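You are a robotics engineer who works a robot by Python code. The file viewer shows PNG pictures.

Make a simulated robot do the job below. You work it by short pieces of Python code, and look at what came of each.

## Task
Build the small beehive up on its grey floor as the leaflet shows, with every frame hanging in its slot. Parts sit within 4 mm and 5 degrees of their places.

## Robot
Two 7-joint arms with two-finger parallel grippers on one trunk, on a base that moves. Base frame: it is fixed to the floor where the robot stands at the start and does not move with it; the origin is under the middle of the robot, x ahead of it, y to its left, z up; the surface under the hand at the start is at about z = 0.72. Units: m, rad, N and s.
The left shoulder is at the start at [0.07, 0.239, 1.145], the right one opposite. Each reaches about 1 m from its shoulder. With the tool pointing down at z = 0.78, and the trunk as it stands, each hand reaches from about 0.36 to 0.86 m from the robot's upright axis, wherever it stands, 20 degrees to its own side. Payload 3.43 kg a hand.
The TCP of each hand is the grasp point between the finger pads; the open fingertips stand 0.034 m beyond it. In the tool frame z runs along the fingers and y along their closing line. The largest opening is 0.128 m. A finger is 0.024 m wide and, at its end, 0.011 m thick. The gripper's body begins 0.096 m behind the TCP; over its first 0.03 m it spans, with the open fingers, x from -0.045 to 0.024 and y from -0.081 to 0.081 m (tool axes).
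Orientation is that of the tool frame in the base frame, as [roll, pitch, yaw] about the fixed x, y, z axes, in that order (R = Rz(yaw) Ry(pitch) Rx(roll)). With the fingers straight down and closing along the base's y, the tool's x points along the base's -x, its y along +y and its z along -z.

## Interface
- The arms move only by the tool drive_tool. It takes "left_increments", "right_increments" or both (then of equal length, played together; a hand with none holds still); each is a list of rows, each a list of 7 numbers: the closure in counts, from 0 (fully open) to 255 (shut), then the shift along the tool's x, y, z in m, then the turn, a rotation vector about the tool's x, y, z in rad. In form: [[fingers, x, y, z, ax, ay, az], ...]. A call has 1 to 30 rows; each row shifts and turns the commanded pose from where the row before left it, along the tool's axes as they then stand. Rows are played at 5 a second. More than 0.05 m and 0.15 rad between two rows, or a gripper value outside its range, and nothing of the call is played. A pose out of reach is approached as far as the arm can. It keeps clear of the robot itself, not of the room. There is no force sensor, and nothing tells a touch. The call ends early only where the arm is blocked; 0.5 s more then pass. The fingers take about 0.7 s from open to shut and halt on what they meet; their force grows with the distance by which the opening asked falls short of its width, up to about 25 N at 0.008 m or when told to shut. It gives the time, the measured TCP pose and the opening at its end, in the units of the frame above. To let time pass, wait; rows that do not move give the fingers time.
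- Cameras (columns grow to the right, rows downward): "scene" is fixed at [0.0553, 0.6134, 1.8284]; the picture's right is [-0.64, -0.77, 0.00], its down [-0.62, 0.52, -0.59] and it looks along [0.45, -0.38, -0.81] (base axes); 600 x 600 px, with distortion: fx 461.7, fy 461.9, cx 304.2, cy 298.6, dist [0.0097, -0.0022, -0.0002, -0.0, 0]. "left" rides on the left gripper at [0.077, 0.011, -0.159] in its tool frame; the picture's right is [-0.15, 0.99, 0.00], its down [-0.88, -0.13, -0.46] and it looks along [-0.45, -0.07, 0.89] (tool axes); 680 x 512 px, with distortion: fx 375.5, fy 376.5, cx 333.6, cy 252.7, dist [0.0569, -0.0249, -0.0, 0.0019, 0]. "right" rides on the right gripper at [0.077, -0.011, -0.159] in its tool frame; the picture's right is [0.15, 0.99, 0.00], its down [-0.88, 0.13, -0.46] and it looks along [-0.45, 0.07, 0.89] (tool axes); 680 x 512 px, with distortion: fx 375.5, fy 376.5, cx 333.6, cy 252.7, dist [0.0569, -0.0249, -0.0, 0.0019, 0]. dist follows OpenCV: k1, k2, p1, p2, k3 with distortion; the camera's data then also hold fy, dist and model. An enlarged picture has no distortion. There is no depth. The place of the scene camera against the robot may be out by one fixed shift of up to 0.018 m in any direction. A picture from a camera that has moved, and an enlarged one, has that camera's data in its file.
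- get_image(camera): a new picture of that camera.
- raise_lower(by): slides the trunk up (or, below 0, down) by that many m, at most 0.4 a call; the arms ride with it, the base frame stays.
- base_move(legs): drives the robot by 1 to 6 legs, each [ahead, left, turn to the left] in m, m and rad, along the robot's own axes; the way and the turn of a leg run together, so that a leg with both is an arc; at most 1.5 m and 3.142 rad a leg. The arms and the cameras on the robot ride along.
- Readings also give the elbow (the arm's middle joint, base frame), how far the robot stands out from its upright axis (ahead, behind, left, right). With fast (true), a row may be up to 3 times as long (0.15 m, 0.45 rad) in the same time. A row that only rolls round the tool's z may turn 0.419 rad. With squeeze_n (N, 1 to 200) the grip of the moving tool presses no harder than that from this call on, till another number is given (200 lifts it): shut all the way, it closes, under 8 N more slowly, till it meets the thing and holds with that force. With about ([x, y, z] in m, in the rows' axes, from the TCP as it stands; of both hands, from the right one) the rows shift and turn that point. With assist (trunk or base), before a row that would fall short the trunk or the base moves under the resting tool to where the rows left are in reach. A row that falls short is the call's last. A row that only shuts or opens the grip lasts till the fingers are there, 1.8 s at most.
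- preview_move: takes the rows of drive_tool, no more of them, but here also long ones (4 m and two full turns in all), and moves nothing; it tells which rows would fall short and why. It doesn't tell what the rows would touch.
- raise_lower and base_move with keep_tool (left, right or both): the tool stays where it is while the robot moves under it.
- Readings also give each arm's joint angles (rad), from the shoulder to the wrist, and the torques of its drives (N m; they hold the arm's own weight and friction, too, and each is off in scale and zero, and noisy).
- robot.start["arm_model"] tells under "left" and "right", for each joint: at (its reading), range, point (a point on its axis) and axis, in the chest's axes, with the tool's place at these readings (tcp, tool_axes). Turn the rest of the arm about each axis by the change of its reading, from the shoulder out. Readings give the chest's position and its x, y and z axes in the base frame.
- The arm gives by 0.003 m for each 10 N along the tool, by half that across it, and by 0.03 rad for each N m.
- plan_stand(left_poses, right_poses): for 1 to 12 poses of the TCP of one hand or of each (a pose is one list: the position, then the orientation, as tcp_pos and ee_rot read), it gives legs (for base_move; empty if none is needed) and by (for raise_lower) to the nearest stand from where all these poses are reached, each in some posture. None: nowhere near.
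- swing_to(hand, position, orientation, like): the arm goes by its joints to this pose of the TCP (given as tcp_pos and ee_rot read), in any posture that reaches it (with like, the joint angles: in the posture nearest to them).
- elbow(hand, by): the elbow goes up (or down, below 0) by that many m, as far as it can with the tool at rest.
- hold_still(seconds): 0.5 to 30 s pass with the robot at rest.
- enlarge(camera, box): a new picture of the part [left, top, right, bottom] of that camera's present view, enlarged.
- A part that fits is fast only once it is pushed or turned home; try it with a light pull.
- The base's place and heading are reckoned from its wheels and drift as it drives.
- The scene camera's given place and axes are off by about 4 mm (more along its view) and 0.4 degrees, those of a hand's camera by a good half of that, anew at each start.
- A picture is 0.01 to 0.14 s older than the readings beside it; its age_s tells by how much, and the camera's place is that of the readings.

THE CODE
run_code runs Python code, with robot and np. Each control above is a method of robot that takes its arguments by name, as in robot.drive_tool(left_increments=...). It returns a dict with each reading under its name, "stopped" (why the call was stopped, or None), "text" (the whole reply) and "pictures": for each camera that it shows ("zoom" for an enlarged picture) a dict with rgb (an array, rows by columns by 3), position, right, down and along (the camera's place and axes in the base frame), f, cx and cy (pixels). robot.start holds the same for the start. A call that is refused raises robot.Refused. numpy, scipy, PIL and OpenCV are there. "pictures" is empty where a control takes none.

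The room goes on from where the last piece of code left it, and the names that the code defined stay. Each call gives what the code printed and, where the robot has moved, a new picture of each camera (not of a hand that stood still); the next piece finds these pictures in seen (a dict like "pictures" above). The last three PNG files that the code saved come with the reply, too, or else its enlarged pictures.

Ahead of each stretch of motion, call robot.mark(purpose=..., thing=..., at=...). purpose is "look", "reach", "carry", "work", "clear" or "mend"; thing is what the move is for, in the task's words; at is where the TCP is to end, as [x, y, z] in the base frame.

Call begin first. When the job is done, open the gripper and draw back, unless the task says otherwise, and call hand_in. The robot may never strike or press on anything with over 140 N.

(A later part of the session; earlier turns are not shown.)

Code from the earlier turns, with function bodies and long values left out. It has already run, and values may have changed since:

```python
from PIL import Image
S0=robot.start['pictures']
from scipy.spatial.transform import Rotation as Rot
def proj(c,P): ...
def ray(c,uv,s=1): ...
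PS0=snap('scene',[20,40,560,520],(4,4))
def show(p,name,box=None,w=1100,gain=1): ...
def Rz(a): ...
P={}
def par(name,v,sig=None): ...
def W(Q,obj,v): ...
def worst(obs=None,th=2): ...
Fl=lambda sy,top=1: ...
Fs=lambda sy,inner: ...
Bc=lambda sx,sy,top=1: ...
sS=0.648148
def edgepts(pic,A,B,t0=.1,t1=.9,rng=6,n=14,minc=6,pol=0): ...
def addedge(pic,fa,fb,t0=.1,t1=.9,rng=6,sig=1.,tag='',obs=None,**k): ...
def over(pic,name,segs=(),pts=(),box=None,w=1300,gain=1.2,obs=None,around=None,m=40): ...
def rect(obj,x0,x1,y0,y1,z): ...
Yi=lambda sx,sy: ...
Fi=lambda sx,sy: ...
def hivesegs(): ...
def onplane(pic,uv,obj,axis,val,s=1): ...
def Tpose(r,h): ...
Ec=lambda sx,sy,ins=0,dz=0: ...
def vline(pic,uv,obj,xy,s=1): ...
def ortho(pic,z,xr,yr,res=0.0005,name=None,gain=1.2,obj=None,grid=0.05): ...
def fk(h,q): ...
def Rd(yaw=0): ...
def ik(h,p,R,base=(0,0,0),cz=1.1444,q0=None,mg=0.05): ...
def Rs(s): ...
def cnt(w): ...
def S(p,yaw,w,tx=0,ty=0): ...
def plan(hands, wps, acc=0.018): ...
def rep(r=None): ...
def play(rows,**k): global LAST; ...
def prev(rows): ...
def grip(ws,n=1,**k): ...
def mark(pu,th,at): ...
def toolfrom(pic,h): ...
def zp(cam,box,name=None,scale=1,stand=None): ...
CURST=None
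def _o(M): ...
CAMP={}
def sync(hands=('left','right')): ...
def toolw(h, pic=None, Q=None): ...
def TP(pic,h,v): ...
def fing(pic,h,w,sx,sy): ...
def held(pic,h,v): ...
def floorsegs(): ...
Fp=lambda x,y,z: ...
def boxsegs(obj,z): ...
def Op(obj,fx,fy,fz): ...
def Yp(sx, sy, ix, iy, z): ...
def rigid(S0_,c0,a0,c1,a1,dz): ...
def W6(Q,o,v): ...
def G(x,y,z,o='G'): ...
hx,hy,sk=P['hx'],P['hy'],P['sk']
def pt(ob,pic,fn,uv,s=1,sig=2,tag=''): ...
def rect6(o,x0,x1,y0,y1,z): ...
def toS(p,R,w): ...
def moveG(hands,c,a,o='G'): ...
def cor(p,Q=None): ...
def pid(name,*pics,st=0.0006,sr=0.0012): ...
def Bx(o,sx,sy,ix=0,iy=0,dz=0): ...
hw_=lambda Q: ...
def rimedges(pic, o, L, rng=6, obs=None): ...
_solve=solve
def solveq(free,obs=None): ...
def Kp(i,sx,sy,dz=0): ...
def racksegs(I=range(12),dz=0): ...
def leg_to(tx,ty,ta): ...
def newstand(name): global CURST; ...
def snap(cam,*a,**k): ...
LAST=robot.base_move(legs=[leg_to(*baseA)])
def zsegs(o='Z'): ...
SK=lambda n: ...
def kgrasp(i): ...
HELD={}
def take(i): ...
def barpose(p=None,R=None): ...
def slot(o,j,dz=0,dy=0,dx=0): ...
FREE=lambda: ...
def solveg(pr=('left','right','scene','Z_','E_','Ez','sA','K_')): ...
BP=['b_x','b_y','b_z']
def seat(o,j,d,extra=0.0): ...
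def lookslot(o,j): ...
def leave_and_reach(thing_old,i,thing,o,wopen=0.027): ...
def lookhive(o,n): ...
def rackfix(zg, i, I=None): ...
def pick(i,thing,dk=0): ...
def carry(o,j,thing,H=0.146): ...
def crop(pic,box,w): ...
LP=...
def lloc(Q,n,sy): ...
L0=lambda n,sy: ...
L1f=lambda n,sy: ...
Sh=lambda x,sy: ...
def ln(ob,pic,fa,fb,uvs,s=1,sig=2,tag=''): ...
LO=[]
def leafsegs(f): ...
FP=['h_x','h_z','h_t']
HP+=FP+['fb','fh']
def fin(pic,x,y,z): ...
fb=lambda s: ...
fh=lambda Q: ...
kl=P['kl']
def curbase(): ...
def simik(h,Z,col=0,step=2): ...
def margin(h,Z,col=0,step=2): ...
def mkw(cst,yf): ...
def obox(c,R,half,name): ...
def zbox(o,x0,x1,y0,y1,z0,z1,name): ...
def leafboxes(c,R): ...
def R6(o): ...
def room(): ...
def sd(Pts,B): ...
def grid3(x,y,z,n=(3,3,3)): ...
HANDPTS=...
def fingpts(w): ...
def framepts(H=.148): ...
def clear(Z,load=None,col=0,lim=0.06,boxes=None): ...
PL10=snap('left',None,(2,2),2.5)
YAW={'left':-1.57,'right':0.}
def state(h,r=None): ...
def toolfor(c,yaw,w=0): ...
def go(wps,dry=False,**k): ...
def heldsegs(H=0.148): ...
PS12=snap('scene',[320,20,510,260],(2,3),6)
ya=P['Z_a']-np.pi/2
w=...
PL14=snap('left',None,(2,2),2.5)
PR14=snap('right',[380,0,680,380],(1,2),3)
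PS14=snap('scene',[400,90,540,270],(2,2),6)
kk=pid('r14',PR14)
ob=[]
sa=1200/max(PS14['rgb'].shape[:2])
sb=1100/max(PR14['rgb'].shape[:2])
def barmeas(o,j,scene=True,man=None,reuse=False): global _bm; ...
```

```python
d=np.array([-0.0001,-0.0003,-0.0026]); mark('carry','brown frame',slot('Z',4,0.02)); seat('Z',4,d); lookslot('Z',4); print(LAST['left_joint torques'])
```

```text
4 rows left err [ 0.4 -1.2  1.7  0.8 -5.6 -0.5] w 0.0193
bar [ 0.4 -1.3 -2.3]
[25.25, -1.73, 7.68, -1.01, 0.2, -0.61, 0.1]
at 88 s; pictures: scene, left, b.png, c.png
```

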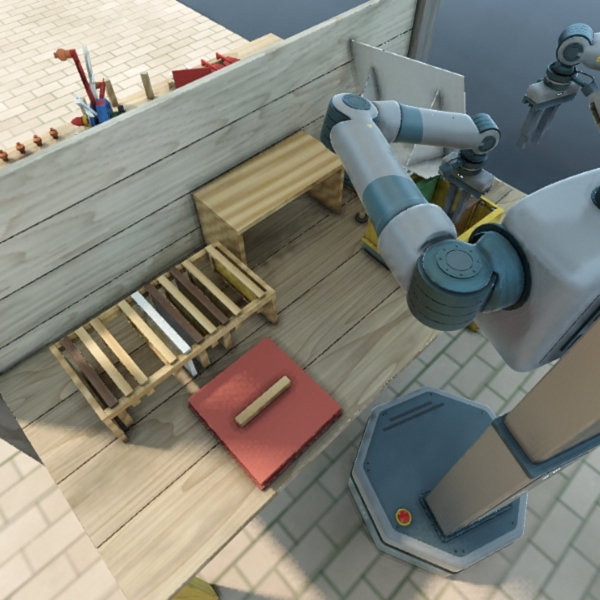

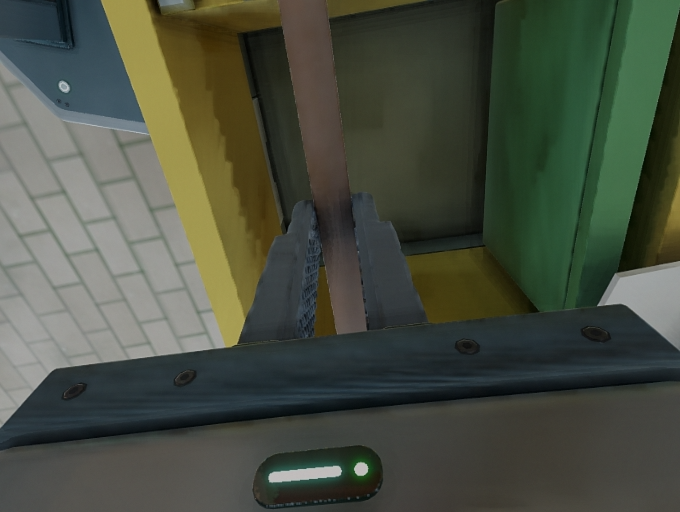

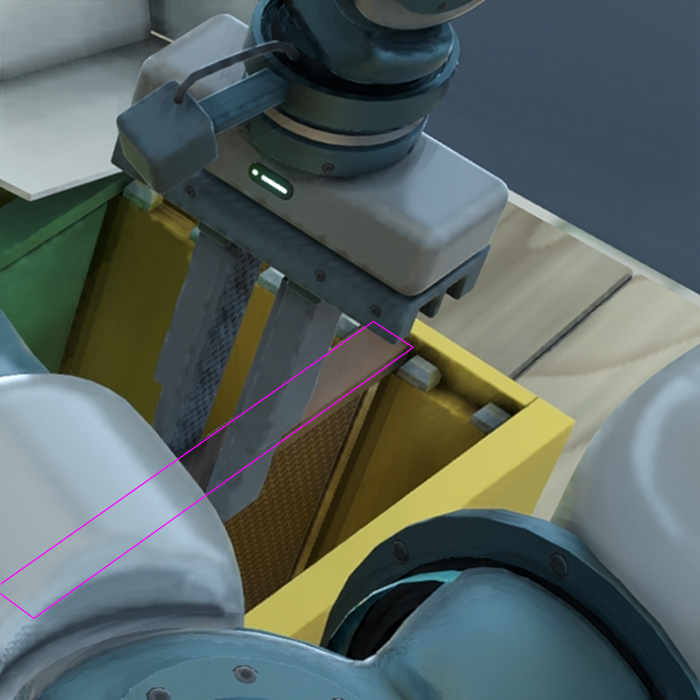

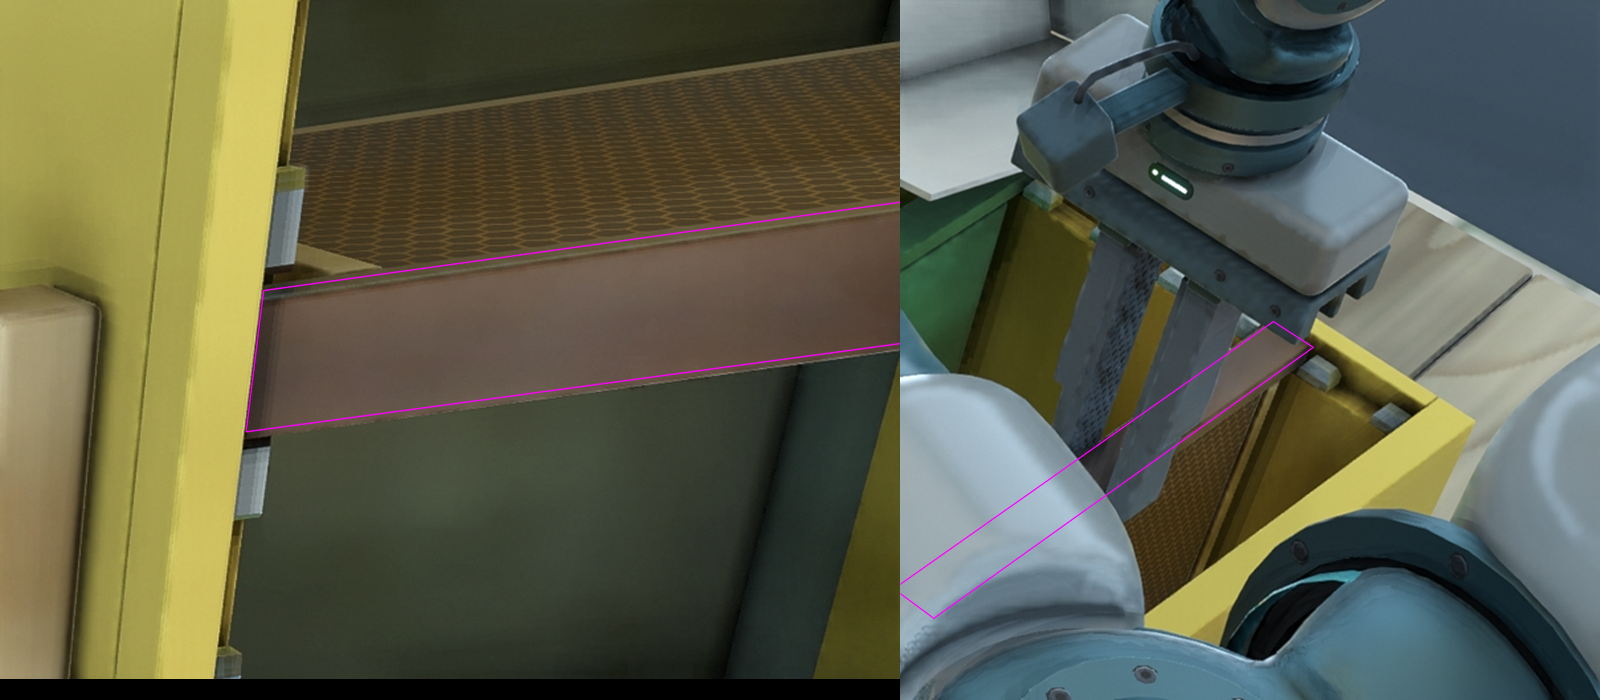

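```python
LO2=[o for o in LO[:10]]
s12=1440/max(PS12['rgb'].shape[:2]); s10=1500/PL10['rgb'].shape[1]; s14=1400/PL14['rgb'].shape[1]
for n,sy,uv in[('top',-1,(180,122)),('top',1,(862,343)),('bot',1,(877,867)),('rear',1,(639,947)),('rear',-1,(52,656)),('gtop',-1,(314,285)),('gtop',1,(707,425)),('gtip',-1,(170,700)),('gtip',1,(521,876)),('gin',-1,(388,654)),('gin',1,(739,812))]: pt(LO2,PS12,L1f(n,sy),uv,s12,2.5,n+str(sy))
for n,sy,uv in[('rear',1,(876,437)),('gtip',1,(1052,430)),('gin',1,(1009,684)),('gin',-1,(1402,608))]: pt(LO2,PL10,L1f(n,sy),uv,s10,4,n+str(sy))
for n,sy,uv in[('rear',1,(992,348)),('gtip',1,(1175,340)),('gin',1,(1077,617)),('bot',1,(936,647))]: pt(LO2,PL14,L1f(n,sy),uv,s14,4,n+str(sy))
for n,sy,uv in[('rear',1,(833,833)),('gtip',1,(696,1022))]: pt(LO2,PR14,L1f(n,sy),uv,sb,4,n+str(sy))
LO2.pop(8)
solveq(list(LP),LO2); worst(LO2)
for n in('top','bot','rear'): print(n,'old',L0(n,1)(P),L0(n,-1)(P),'now',L1f(n,1)(P),L1f(n,-1)(P))
LEAF=leafboxes(W6(P,'L1',[0,0,0]),R6('L1'))
ph=P['lphi']; upl=np.array([np.sin(ph),0,np.cos(ph)]); nl=np.array([np.cos(ph),0,-np.sin(ph)])
print('up',R6('L1')@upl,'normal',R6('L1')@nl,'com',W6(P,'L1',[.087,0,.078]))
# wall top, from its front edge in the first picture
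for uv in[(0,338),(300,188),(560,62)]:
    o,d_=ray(cor(PS0),uv,sS); M=Rz(P['Sh_a']).T; o2=M@(o-[P['Sh_x'],P['Sh_y'],0]); d2=M@d_; print(o2+d2*(0.212-o2[0])/d2[0])
show(PS0,'a.png',box=[0,0,1300,700],w=1300)
```

```text
rms 1.5 Sh_x=0.8236; Sh_y=-0.0157; Sh_z=0.9375; Sh_a=0.0534; shw=0.2140; shd=0.2077; lw=0.2084; lb=0.3021; lphi=0.5256; ld=0.1918; lgy=0.1252; lgh=0.2351; lgd=0.1808; L0_x=0.8322; L0_y=-0.0165; L0_a=0.0657; L1_x=0.8116; L1_y=-0.5045; L1_z=0.8911; L1_a=1.5433; L1_u=0.2404; L1_v=0.1394
left shelf L [ 2.6 -0.5]
scene  [-10.    0.6]
top old [0.9698 0.2014 1.2028] [ 0.9972 -0.2145  1.2028] now [ 0.648  -0.4172  1.2078] [ 1.0604 -0.4214  1.1478]
bot old [0.8186 0.1915 0.9415] [ 0.8459 -0.2244  0.9415] now [ 0.6054 -0.5025  0.9211] [ 1.0178 -0.5066  0.8611]
rear old [1.0099 0.2041 0.9415] [ 1.0373 -0.2118  0.9415] now [ 0.6138 -0.3162  0.9659] [ 1.0262 -0.3204  0.9058]
up [0.141  0.2821 0.949 ] normal [-0.0311  0.9593 -0.2805] com [ 0.8261 -0.4385  0.9864]
[0.212  0.5715 1.2108]
[0.212  0.2971 1.2211]
[0.212  0.0072 1.2283]
at 88 s; pictures: a.png
```

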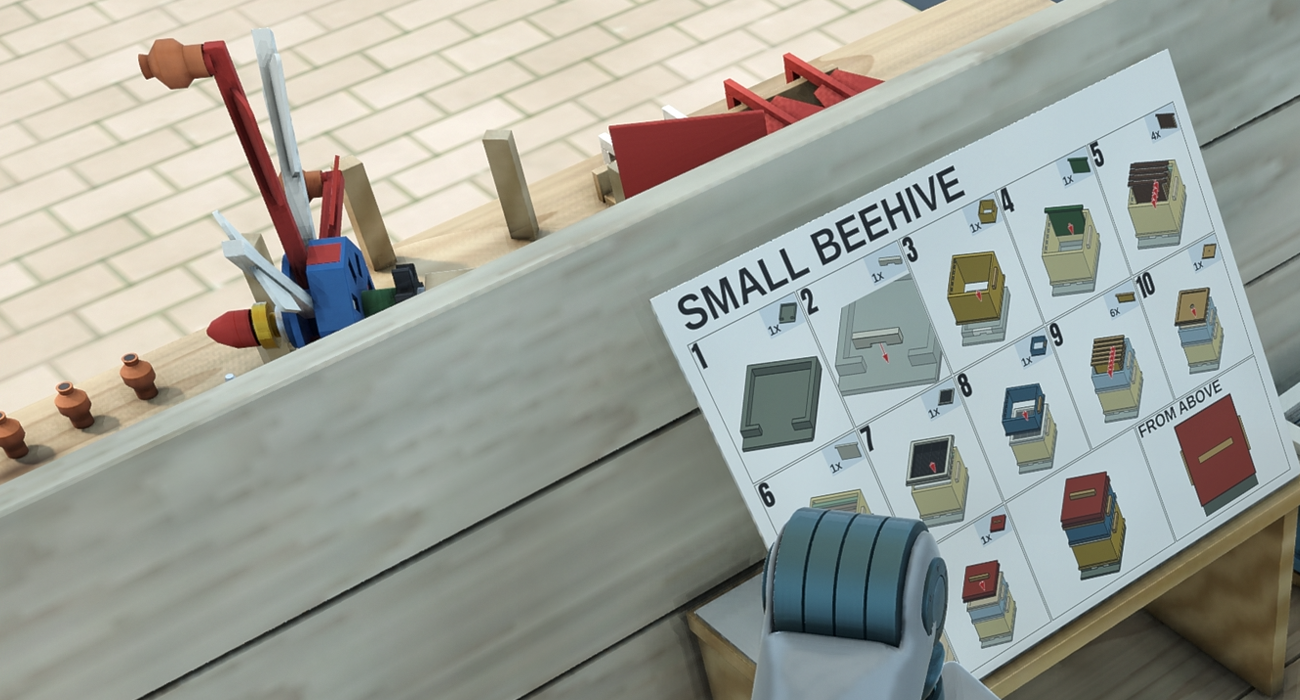

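```python
RL1=R6('L1'); cL1=W6(P,'L1',[0,0,0])
# tool frame in the leaflet's own axes: z down the board, y along the board's normal
def leafgrasp(beta,depth):
    z_=-(upl*np.cos(beta)+np.array([0,1,0])*np.sin(beta)); y_=nl; x_=np.cross(y_,z_)
    return upl*(P['lb']-depth)+nl*0.0005,np.stack([x_,y_,z_],1)
gp,gR=leafgrasp(0.12,0.012)
def leaftool(c,R,w=0): return toS(c+R@gp,R@gR,w)
tp=leaftool(cL1,RL1,0.04); print(tp)
def Rleaf(yaw,fwd): return Rz(yaw)@Rot.from_rotvec([0,-fwd,0]).as_matrix()
cL0=W(P,'Sh',[0.007,0,P['Sh_z']+0.004]); tq=leaftool(cL0,Rleaf(0.06,0.14)); print(tq)
for base in[(0.195,-0.11,-0.29),(0.21,-0.11,-0.29),(0.22,-0.10,-0.29)]:
    for t in(tp,tp+[0,0,.13,0,0,0,0],tq,tq+[-.1,0,.05,0,0,0,0],tq+[0,0,.08,0,0,0,0]):
        q,e,el=ik('left',t[:3],Rs(t),base,1.45,q0=[1.6,.5,-1.4,1.2,1.6,-1.6,.3],mg=.05); print(base,t[:3].round(2),q.round(2),round(e*1000,1),el.round(2))
```

```text
[ 0.8525 -0.4222  1.1663  0.028  -0.2851  0.0218  0.04  ]
[ 0.94   -0.0087  1.2101 -1.4873 -0.1458  0.3756  0.    ]
(0.195, -0.11, -0.29) [ 0.85 -0.42  1.17] [ 1.42  0.02 -1.46  1.02  1.49 -1.32  1.29] 0.0 [ 0.73 -0.04  1.39]
(0.195, -0.11, -0.29) [ 0.85 -0.42  1.3 ] [ 1.59  0.02 -1.39  1.01  1.6  -1.47  1.32] 0.0 [ 0.73 -0.05  1.47]
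(0.195, -0.11, -0.29) [ 0.94 -0.01  1.21] [ 1.45  0.62 -1.39  1.01  1.79 -1.82 -0.76] 0.0 [0.74 0.21 1.41]
(0.195, -0.11, -0.29) [ 0.84 -0.01  1.26] [ 1.46  0.81 -1.33  1.52  1.89 -1.8  -0.42] 0.0 [0.71 0.29 1.43]
(0.195, -0.11, -0.29) [ 0.94 -0.01  1.29] [ 1.59  0.62 -1.43  1.    1.87 -1.9  -0.73] 0.0 [0.74 0.21 1.46]
(0.21, -0.11, -0.29) [ 0.85 -0.42  1.17] [ 1.42  0.04 -1.47  1.09  1.49 -1.32  1.35] 0.0 [ 0.74 -0.04  1.39]
(0.21, -0.11, -0.29) [ 0.85 -0.42  1.3 ] [ 1.59  0.03 -1.39  1.08  1.6  -1.47  1.37] 0.0 [ 0.75 -0.04  1.47]
(0.21, -0.11, -0.29) [ 0.94 -0.01  1.21] [ 1.44  0.66 -1.38  1.11  1.8  -1.8  -0.71] 0.0 [0.75 0.22 1.41]
(0.21, -0.11, -0.29) [ 0.84 -0.01  1.26] [ 1.46  0.83 -1.33  1.58  1.91 -1.79 -0.38] 0.0 [0.72 0.29 1.43]
(0.21, -0.11, -0.29) [ 0.94 -0.01  1.29] [ 1.59  0.65 -1.44  1.09  1.9  -1.88 -0.68] 0.0 [0.75 0.22 1.46]
(0.22, -0.1, -0.29) [ 0.85 -0.42  1.17] [ 1.42  0.02 -1.47  1.1   1.48 -1.32  1.37] 0.0 [ 0.75 -0.03  1.39]
(0.22, -0.1, -0.29) [ 0.85 -0.42  1.3 ] [ 1.59  0.01 -1.39  1.09  1.59 -1.47  1.39] 0.0 [ 0.75 -0.04  1.47]
(0.22, -0.1, -0.29) [ 0.94 -0.01  1.21] [ 1.42  0.66 -1.35  1.16  1.79 -1.81 -0.66] 0.0 [0.76 0.24 1.41]
(0.22, -0.1, -0.29) [ 0.84 -0.01  1.26] [ 1.45  0.82 -1.32  1.62  1.91 -1.78 -0.34] 0.0 [0.74 0.3  1.42]
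(0.22, -0.1, -0.29) [ 0.94 -0.01  1.29] [ 1.54  0.65 -1.34  1.15  1.85 -1.91 -0.62] 0.0 [0.76 0.23 1.45]
at 88 s; pictures: none, as the robot has not moved
```

```python
mark('clear','brown frame',state('left')[:3]+[0,0,.17]); grip({'left':0.027})
LAST=robot.raise_lower(by=0.168); sync(); rep()
hv=tp.copy(); hv[:3]+=-Rs(tp)[:,2]*0.125; hv[6]=0.05; dB=np.array([0.11,-0.09,0]); pre=hv.copy(); pre[:3]-=dB
w=[({'left':S([0.53,-0.25,1.28],-0.9,0.05,-0.1,0)},0.045,0.08),({'left':pre},0.045,0)]
rows,Z=go(w,dry=True); clear(Z,None,lim=.1); print(margin('left',Z))
Zb=np.array([pre+np.r_[dB*t,0,0,0,0] for t in np.linspace(0,1,6)]); clear(Zb,None,lim=.1)
sr=state('right'); clear(np.array([sr+np.r_[dB*t,0,0,0,0] for t in np.linspace(0,1,6)]),None,lim=.15)
lookhive('Z',5)
```

```text
{'left': 0.0276}
left [ 0.4916 -0.2887  1.1173 -1.573   0.0027 -0.0065] w 0.0276 q [ 1.58 -0.04 -1.83  1.74  1.53 -1.31  0.51] el [0.61 0.02 1.44]
right [ 0.4871 -0.5736  1.2289 -0.2878  0.0072 -0.0066] w 0.04 q [ 1.53  1.16 -1.46  1.92 -1.56  1.64 -2.38] el [ 0.17 -0.69  1.44]
t 91.3 base [0.0855, -0.0193, -0.291] chest [0.0882, -0.026, 1.4456] stopped None
14 rows; every row is in reach
14 rows; clearance: 
(np.float64(0.34), np.float64(0.0), np.float64(1.44), array([ 1.71,  0.12, -1.64,  1.14,  1.81, -1.31,  1.33]))
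5 rows; clearance: fingers-leaflet 79@4
5 rows; clearance:
at 91 s; pictures: scene, right, left, c.png
```

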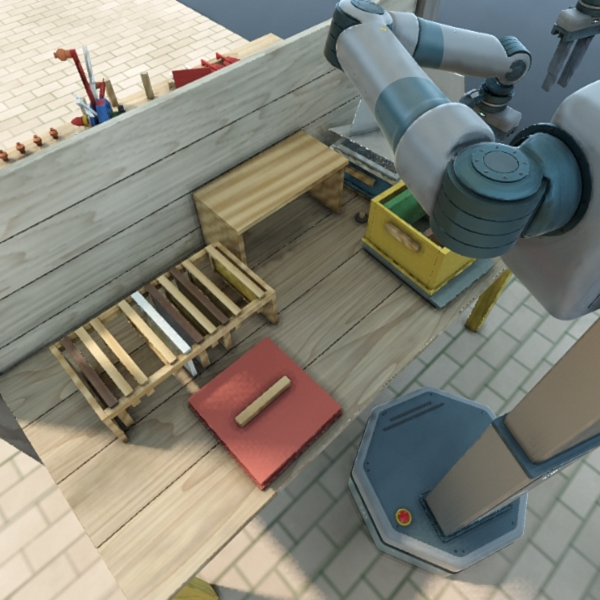

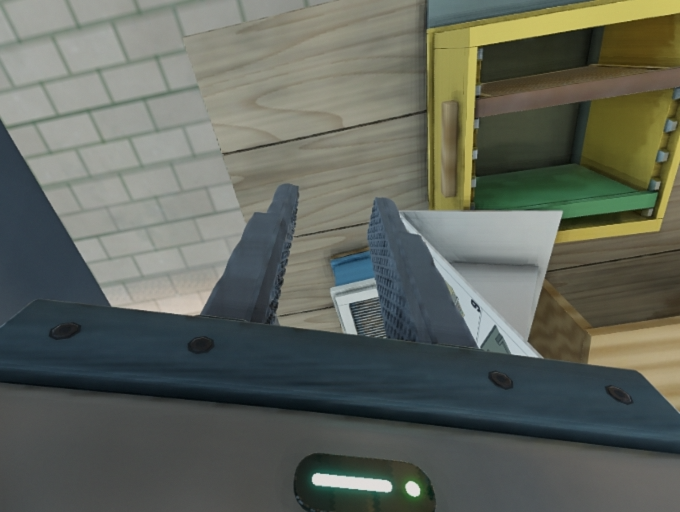

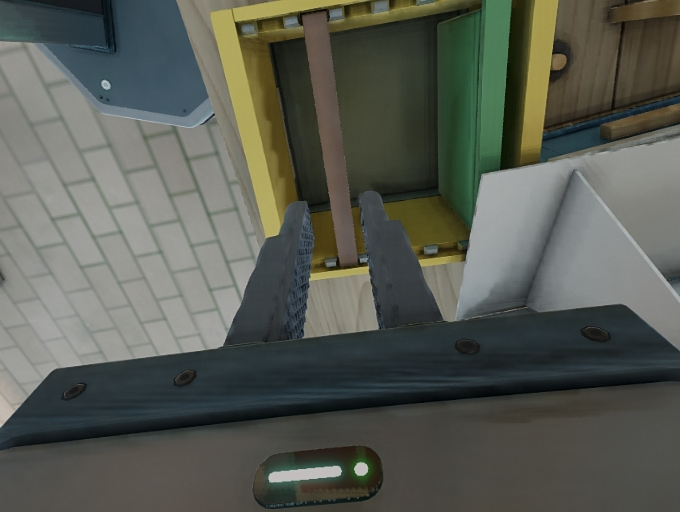

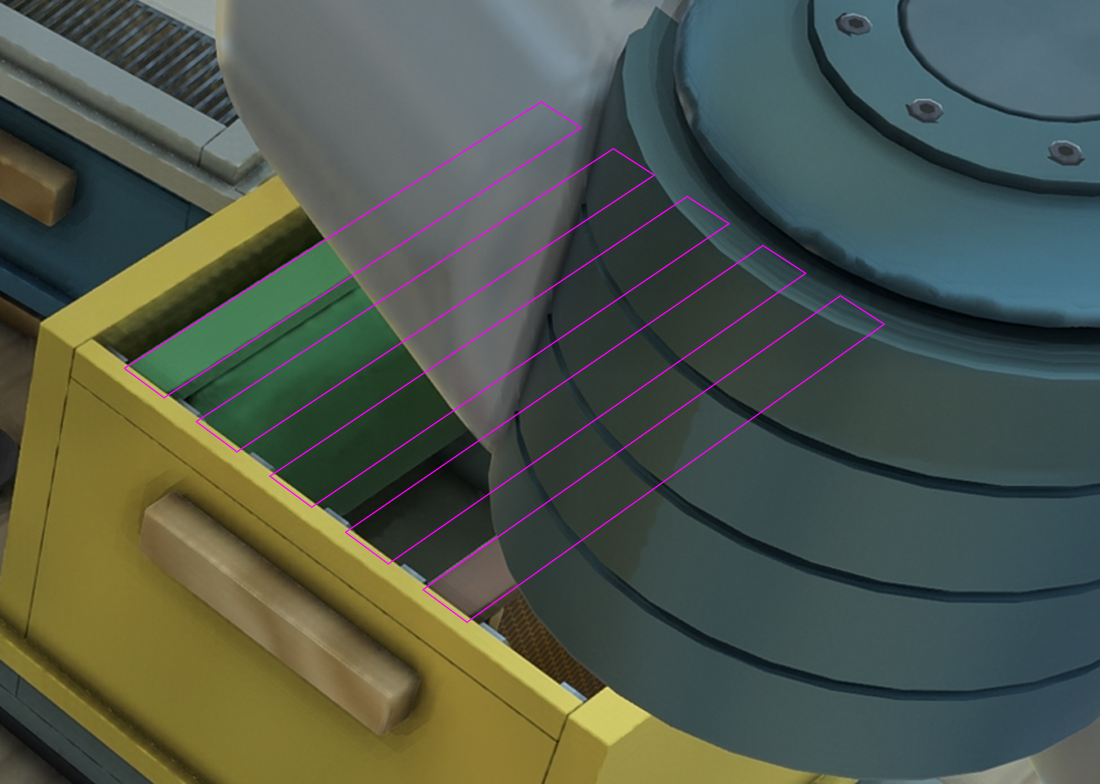

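```python
mark('mend','leaflet',tp); go(w)
x,y,a=LAST['robot x, y, heading']; LAST=robot.base_move(legs=[leg_to(x+0.11,y-0.09,a)]); old=CURST; newstand('sB')
for k in 'xya': par('sB_'+k,P[old+'_'+k],0.006 if k!='a' else 0.01)
sync(); rep()
PL15=snap('left',None,(2,2),2.5); PR15=snap('right',None,(2,2),2.5)
over(PL15,'a.png',leafsegs(L1f)+rect('E',-hx,hx,-hy,hy,P['Ez']),w=1500);over(PR15,'b.png',leafsegs(L1f)+zsegs()+rect('E',-hx,hx,-hy,hy,P['Ez']),w=1500);
```

```text
14 rows left err [ 0.7  2.1 -0.   1.3 -1.3  0.7] w 0.0496
left [ 0.8523 -0.3827  1.2872  0.0306 -0.289   0.0173] w 0.0496 q [ 1.71  0.16 -1.61  1.22  1.78 -1.32  1.38] el [0.74 0.01 1.5 ]
right [ 0.5936 -0.661   1.2311 -0.2859  0.0027 -0.0075] w 0.04 q [ 1.53  1.16 -1.46  1.93 -1.56  1.64 -2.38] el [ 0.28 -0.78  1.44]
t 96.9 base [0.1911, -0.1098, -0.284] chest [0.1958, -0.1127, 1.4448] stopped None
at 97 s; pictures: scene, right, left, a.png, b.png
```

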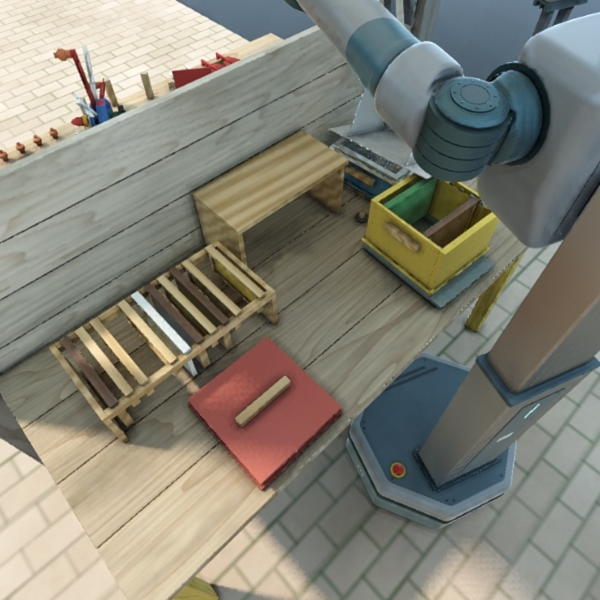

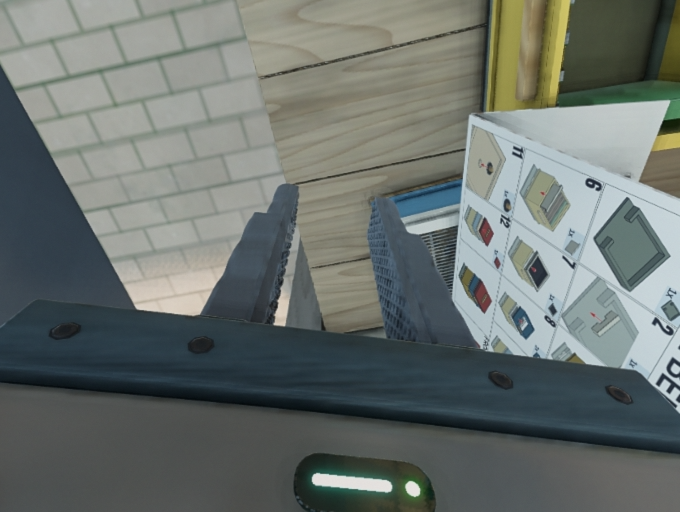

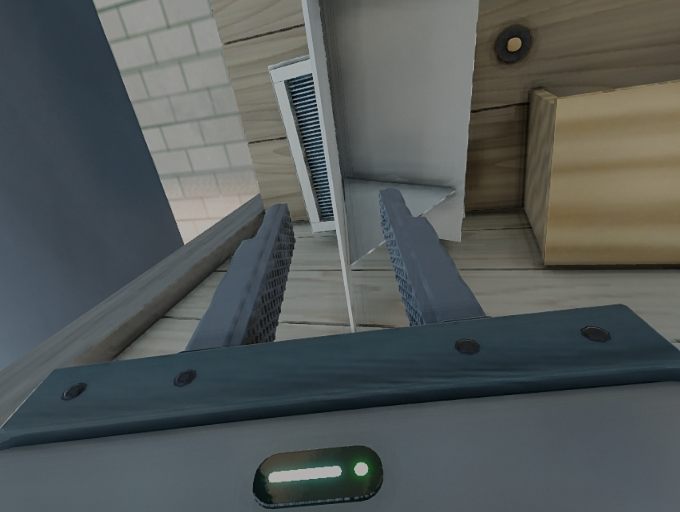

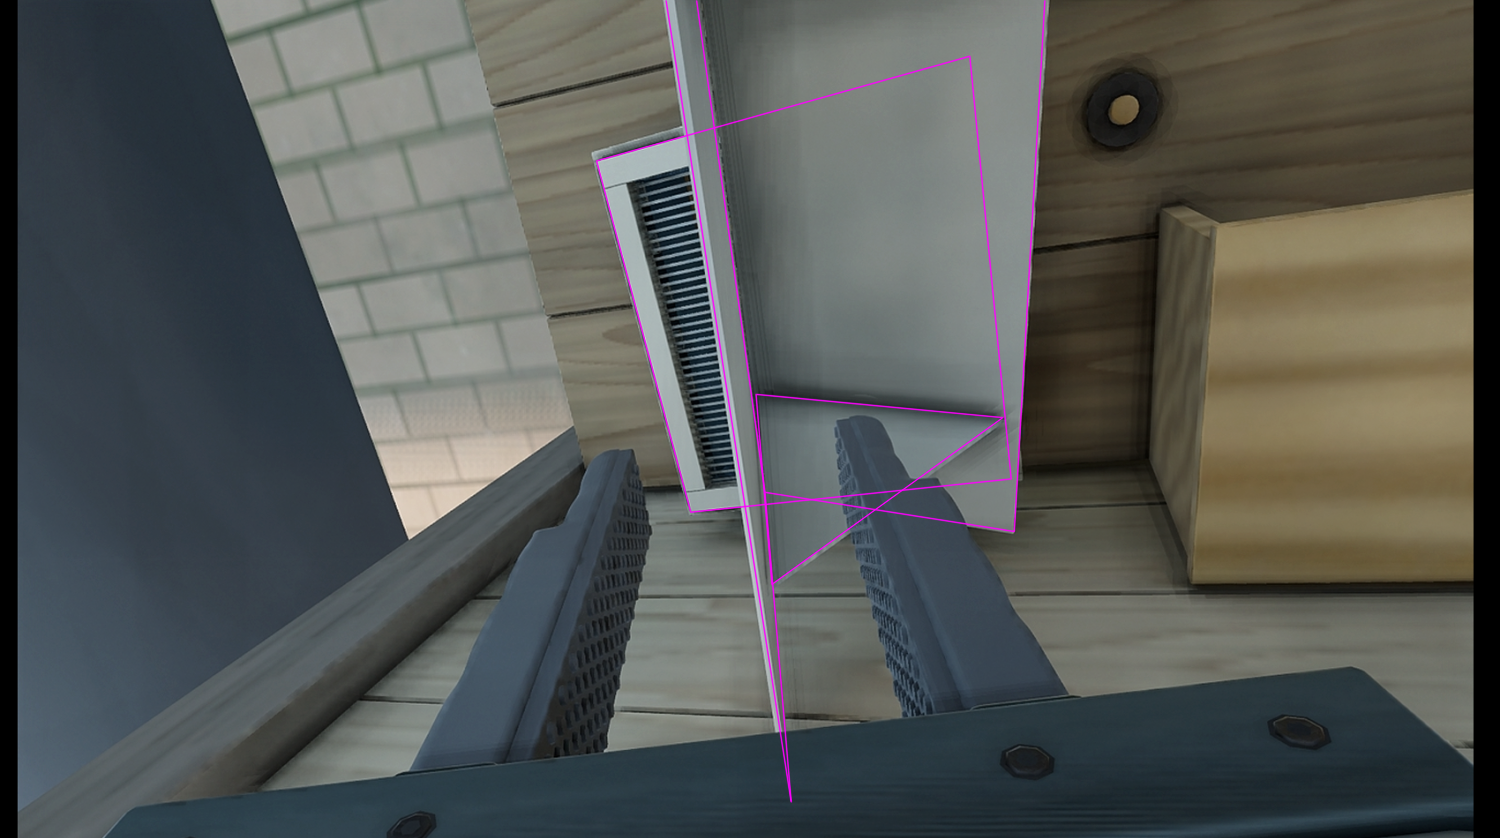

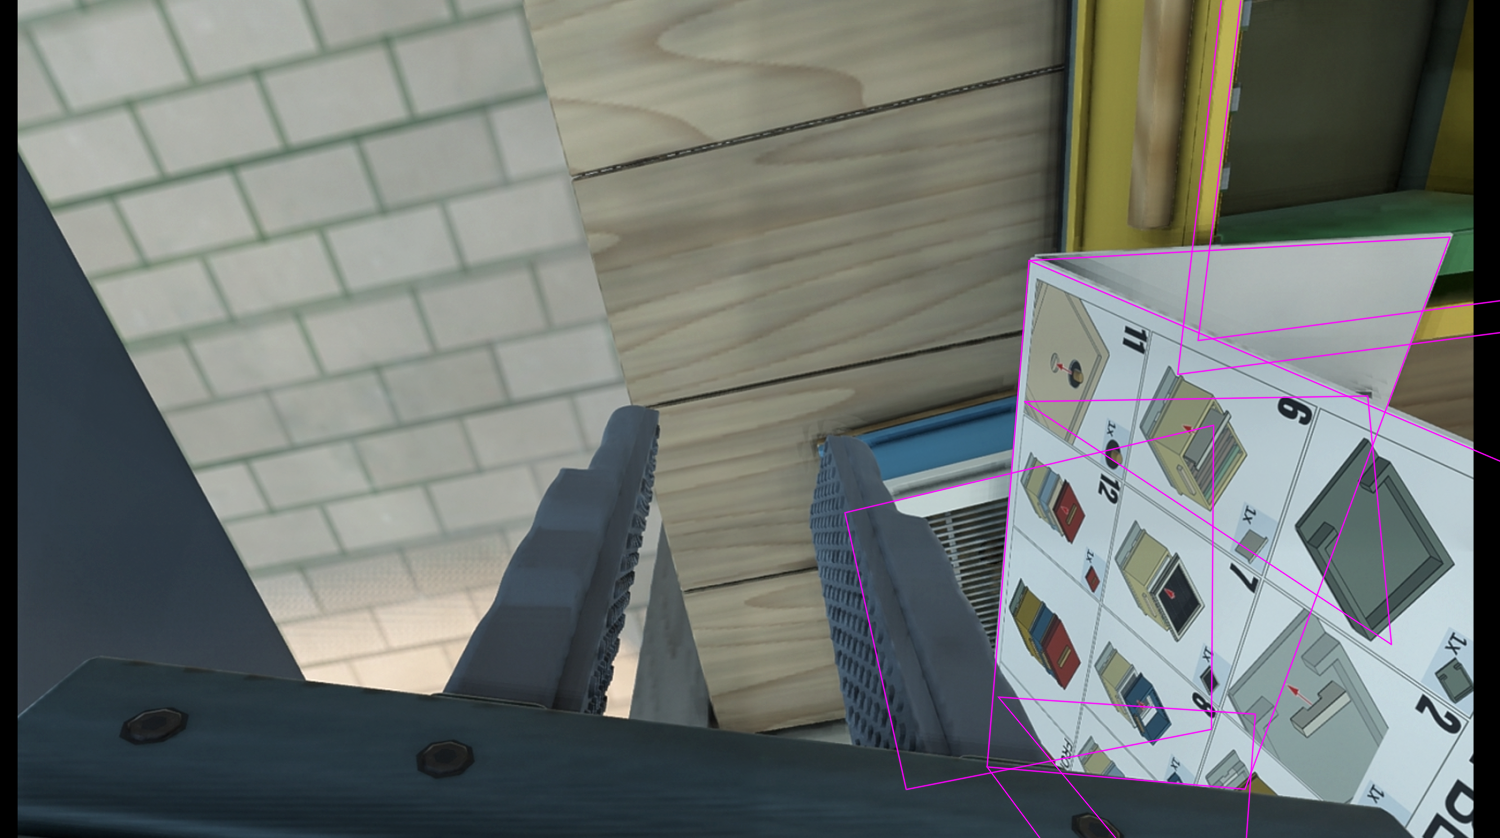

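```python
gp,gR=leafgrasp(0.12,0.02); gp=gp+nl*0.001; tp=leaftool(cL1,RL1,0.035); YAW['left']=0
mark('mend','leaflet',tp); go([({'left':tp},0.03,0)]); grip({'left':0}); sync(['left']); rep(); tq0=np.array(LAST['left_joint torques'])
p,R=toolw('left'); gp=RL1.T@(p-cL1); gR=RL1.T@R
lp=np.r_[np.array([upl*t*P['lb']+[0,y,0] for t in np.linspace(0,1,7) for y in np.linspace(-P['lw'],P['lw'],11)]),grid3((0,P['ld']),(-P['lw'],P['lw']),(-.004,-.004),(7,15,1))]
LOADL=(lp-gp)@gR
LEAF=[]
t1=leaftool(cL1+[-0.025,0,0.045],RL1)
t2=leaftool(np.array([0.76,-0.47,0.99]),Rleaf(1.45,0.2))
t3=leaftool(np.array([0.72,-0.22,0.99]),Rleaf(0.55,0.17))
t4=leaftool(np.array([0.77,-0.03,0.985]),Rleaf(0.08,0.14))
t5=leaftool(cL0+[-0.004,0,0.02],Rleaf(0.058,0.14))
wl=[({'left':t1},0.012,0.02),({'left':t2},0.025,0.05),({'left':t3},0.03,0.08),({'left':t4},0.03,0.04),({'left':t5},0.018,0)]
rows,Z=go(wl,dry=True); clear(Z[4:],LOADL); print(margin('left',Z))
pr=np.r_[HANDPTS,fingpts(.04)]@Rs(state('right')).T+state('right')[:3]
print('right hand',min(np.linalg.norm((LOADL@Rs(s_).T+s_[:3])[:,None]-pr[None],axis=2).min() for s_ in Z))
```

```text
6 rows left err [ 0.3  0.  -0.5  1.8  1.1  0.2] w 0.0348
{'left': 0.0025}
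left [ 0.8508 -0.4239  1.1592  0.0273 -0.2854  0.0227] w 0.0025 q [ 1.52  0.05 -1.66  1.07  1.66 -1.19  1.32] el [ 0.73 -0.03  1.42]
right [ 0.5936 -0.661   1.2311 -0.2859  0.0027 -0.0075] w 0.04 q [ 1.52  1.16 -1.46  1.93 -1.57  1.63 -2.38] el [ 0.27 -0.78  1.45]
t 99.6 base [0.1911, -0.1097, -0.284] chest [0.1968, -0.1136, 1.4504] stopped None
28 rows; every row is in reach
24 rows; clearance: load-hive 31@0, load-wall 19@24, load-stack 41@0, load-shelf 20@24, hand-wall 43@24
(np.float64(0.23), np.float64(0.0), np.float64(1.42), array([ 1.53,  0.62, -1.53,  1.02,  1.89, -1.77, -0.77]))
right hand 0.18252570356519915
at 100 s; pictures: scene, left
```

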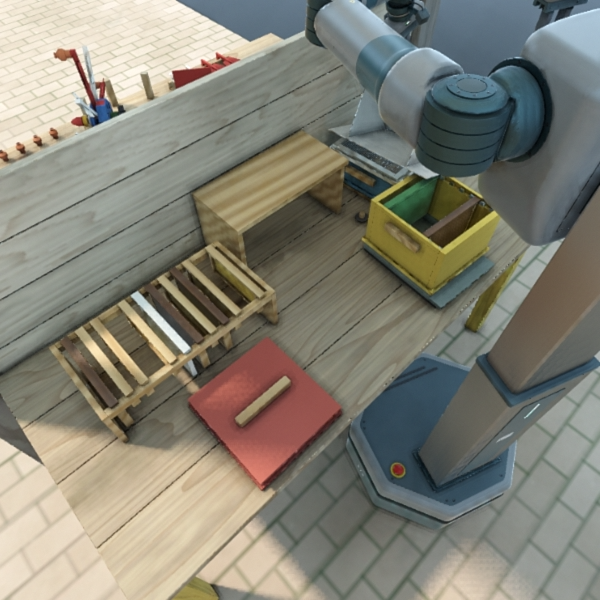

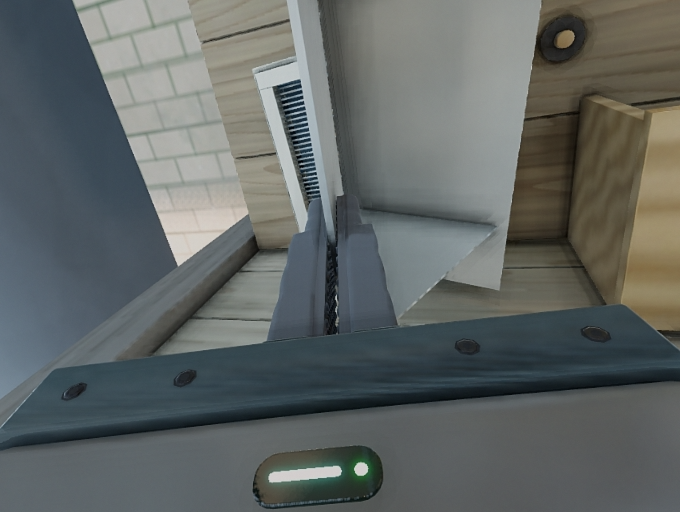

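```python
mark('mend','leaflet',t2); go(wl[:1]+[(wl[1][0],0.025,0)]); rep(); print(np.array(LAST['left_joint torques'])-tq0)
def heldleaf(n,sy):
    p,R=toolw('left'); RL=R@gR.T; c=p-RL@gp; return lambda Q:c+RL@lloc(Q,n,sy)
PL16=snap('left',None,(2,2),2); PR16=zp('right',[300,0,680,380]); sync(['right'])
over(PL16,'a.png',leafsegs(heldleaf),w=1300);over(PR16,'b.png',leafsegs(heldleaf),w=1100);
```

```text
9 rows left err [ 1.5 -0.9 -0.7  4.7  4.   1.5] w 0.0025
left [ 0.7719 -0.3802  1.2569 -0.0971 -0.3325 -0.0797] w 0.0025 q [ 1.69  0.23 -1.65  1.63  1.56 -1.19  1.61] el [0.75 0.04 1.5 ]
right [ 0.5936 -0.661   1.2311 -0.2859  0.0027 -0.0075] w 0.04 q [ 1.53  1.16 -1.46  1.92 -1.57  1.63 -2.38] el [ 0.28 -0.78  1.44]
t 102.1 base [0.1911, -0.1097, -0.284] chest [0.1979, -0.1141, 1.4488] stopped None
[-1.05  0.43  2.61 -0.67  0.02  0.35  0.06]
at 102 s; pictures: scene, left, a.png, b.png
```

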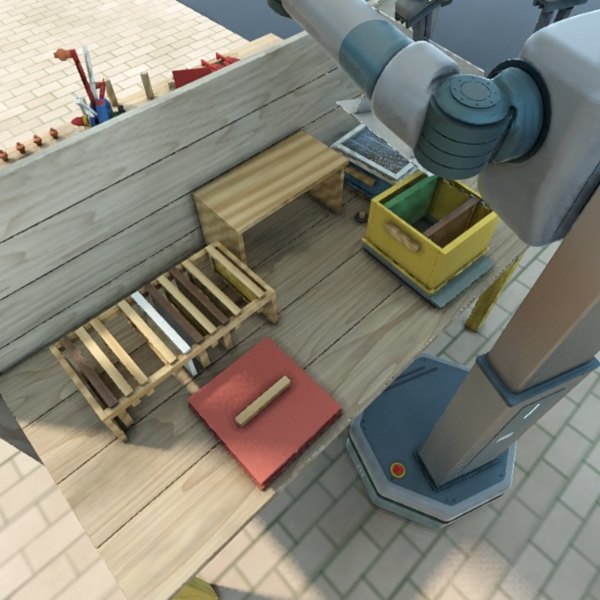

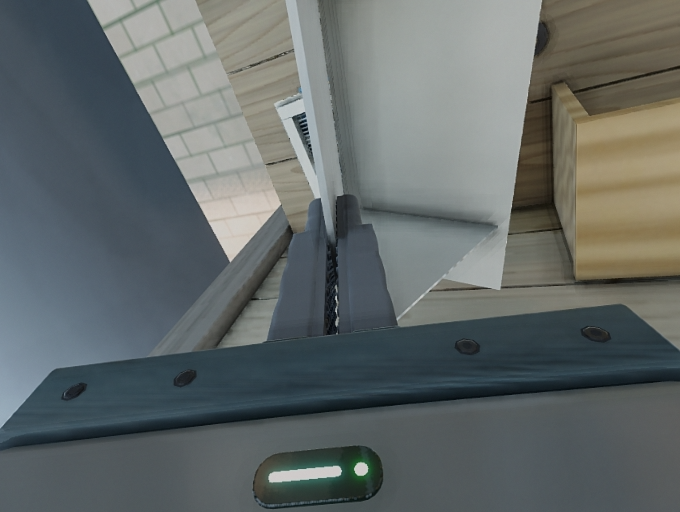

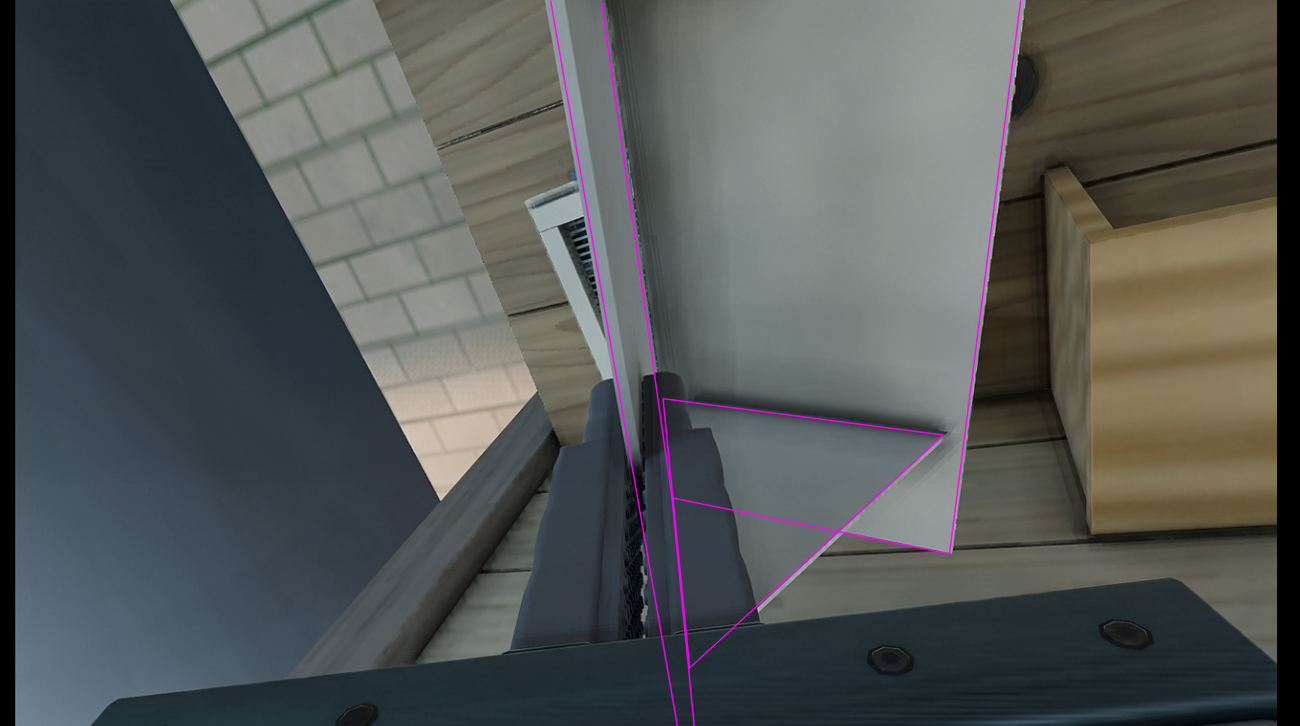

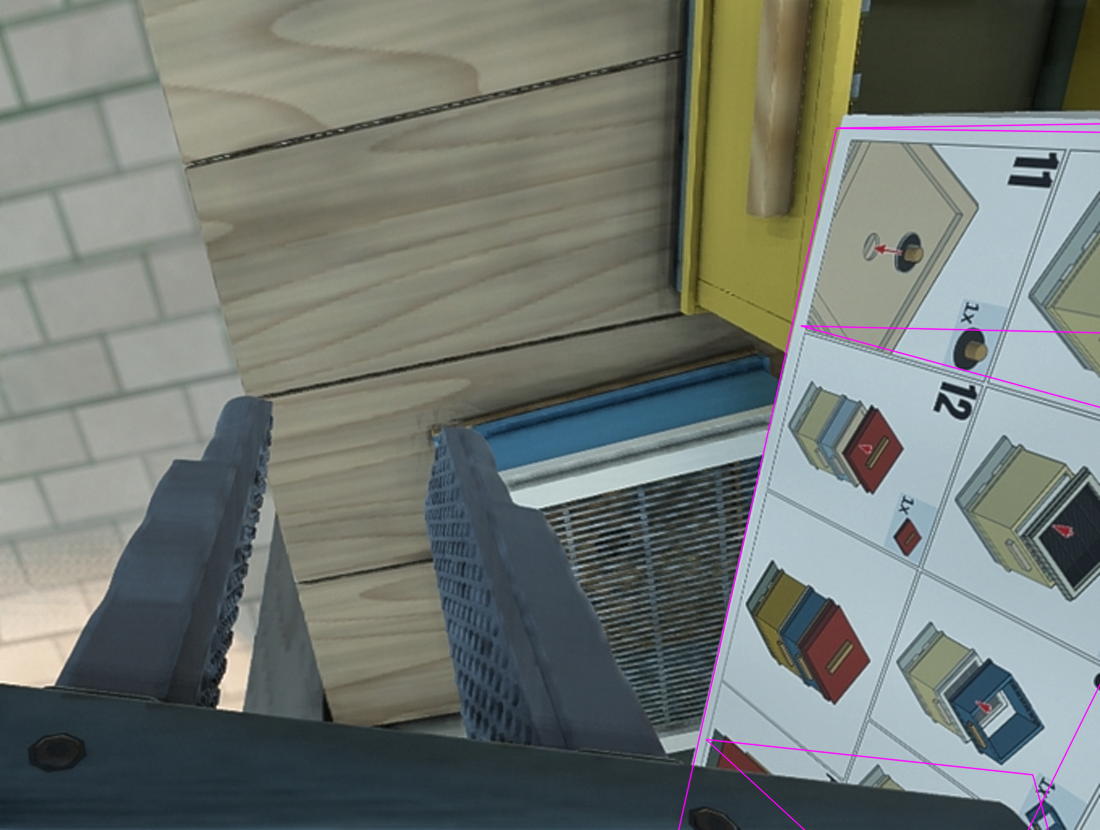

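```python
rows,Z=go(wl[2:],dry=True); clear(Z,LOADL)
mark('mend','leaflet',t5); go(wl[2:]); rep()
PL17=snap('left',None,(2,2),2); PS17=snap('scene',[170,30,370,250],(2,2),5)
shs=rect('Sh',0,P['shd'],-P['shw'],P['shw'],P['Sh_z'])
over(PL17,'a.png',leafsegs(heldleaf)+shs,w=1300);over(PS17,'b.png',leafsegs(heldleaf)+shs,w=1200,gain=1);
```

```text
21 rows; every row is in reach
21 rows; clearance: load-hive 57@5, load-wall 19@21, load-shelf 20@21, hand-wall 43@21
21 rows left err [-1.3  0.4 -3.   3.4 -7.5 -0.7] w 0.0025
left [ 0.9323 -0.008   1.2201 -1.4867 -0.1517  0.3756] w 0.0025 q [ 1.54  0.68 -1.54  1.11  1.91 -1.74 -0.73] el [0.73 0.23 1.44]
right [ 0.595  -0.6615  1.2285 -0.2864  0.0057 -0.005 ] w 0.04 q [ 1.53  1.16 -1.46  1.92 -1.57  1.63 -2.38] el [ 0.27 -0.78  1.44]
t 107.6 base [0.1911, -0.1097, -0.284] chest [0.1978, -0.112, 1.4483] stopped None
at 108 s; pictures: scene, left, a.png, b.png
```

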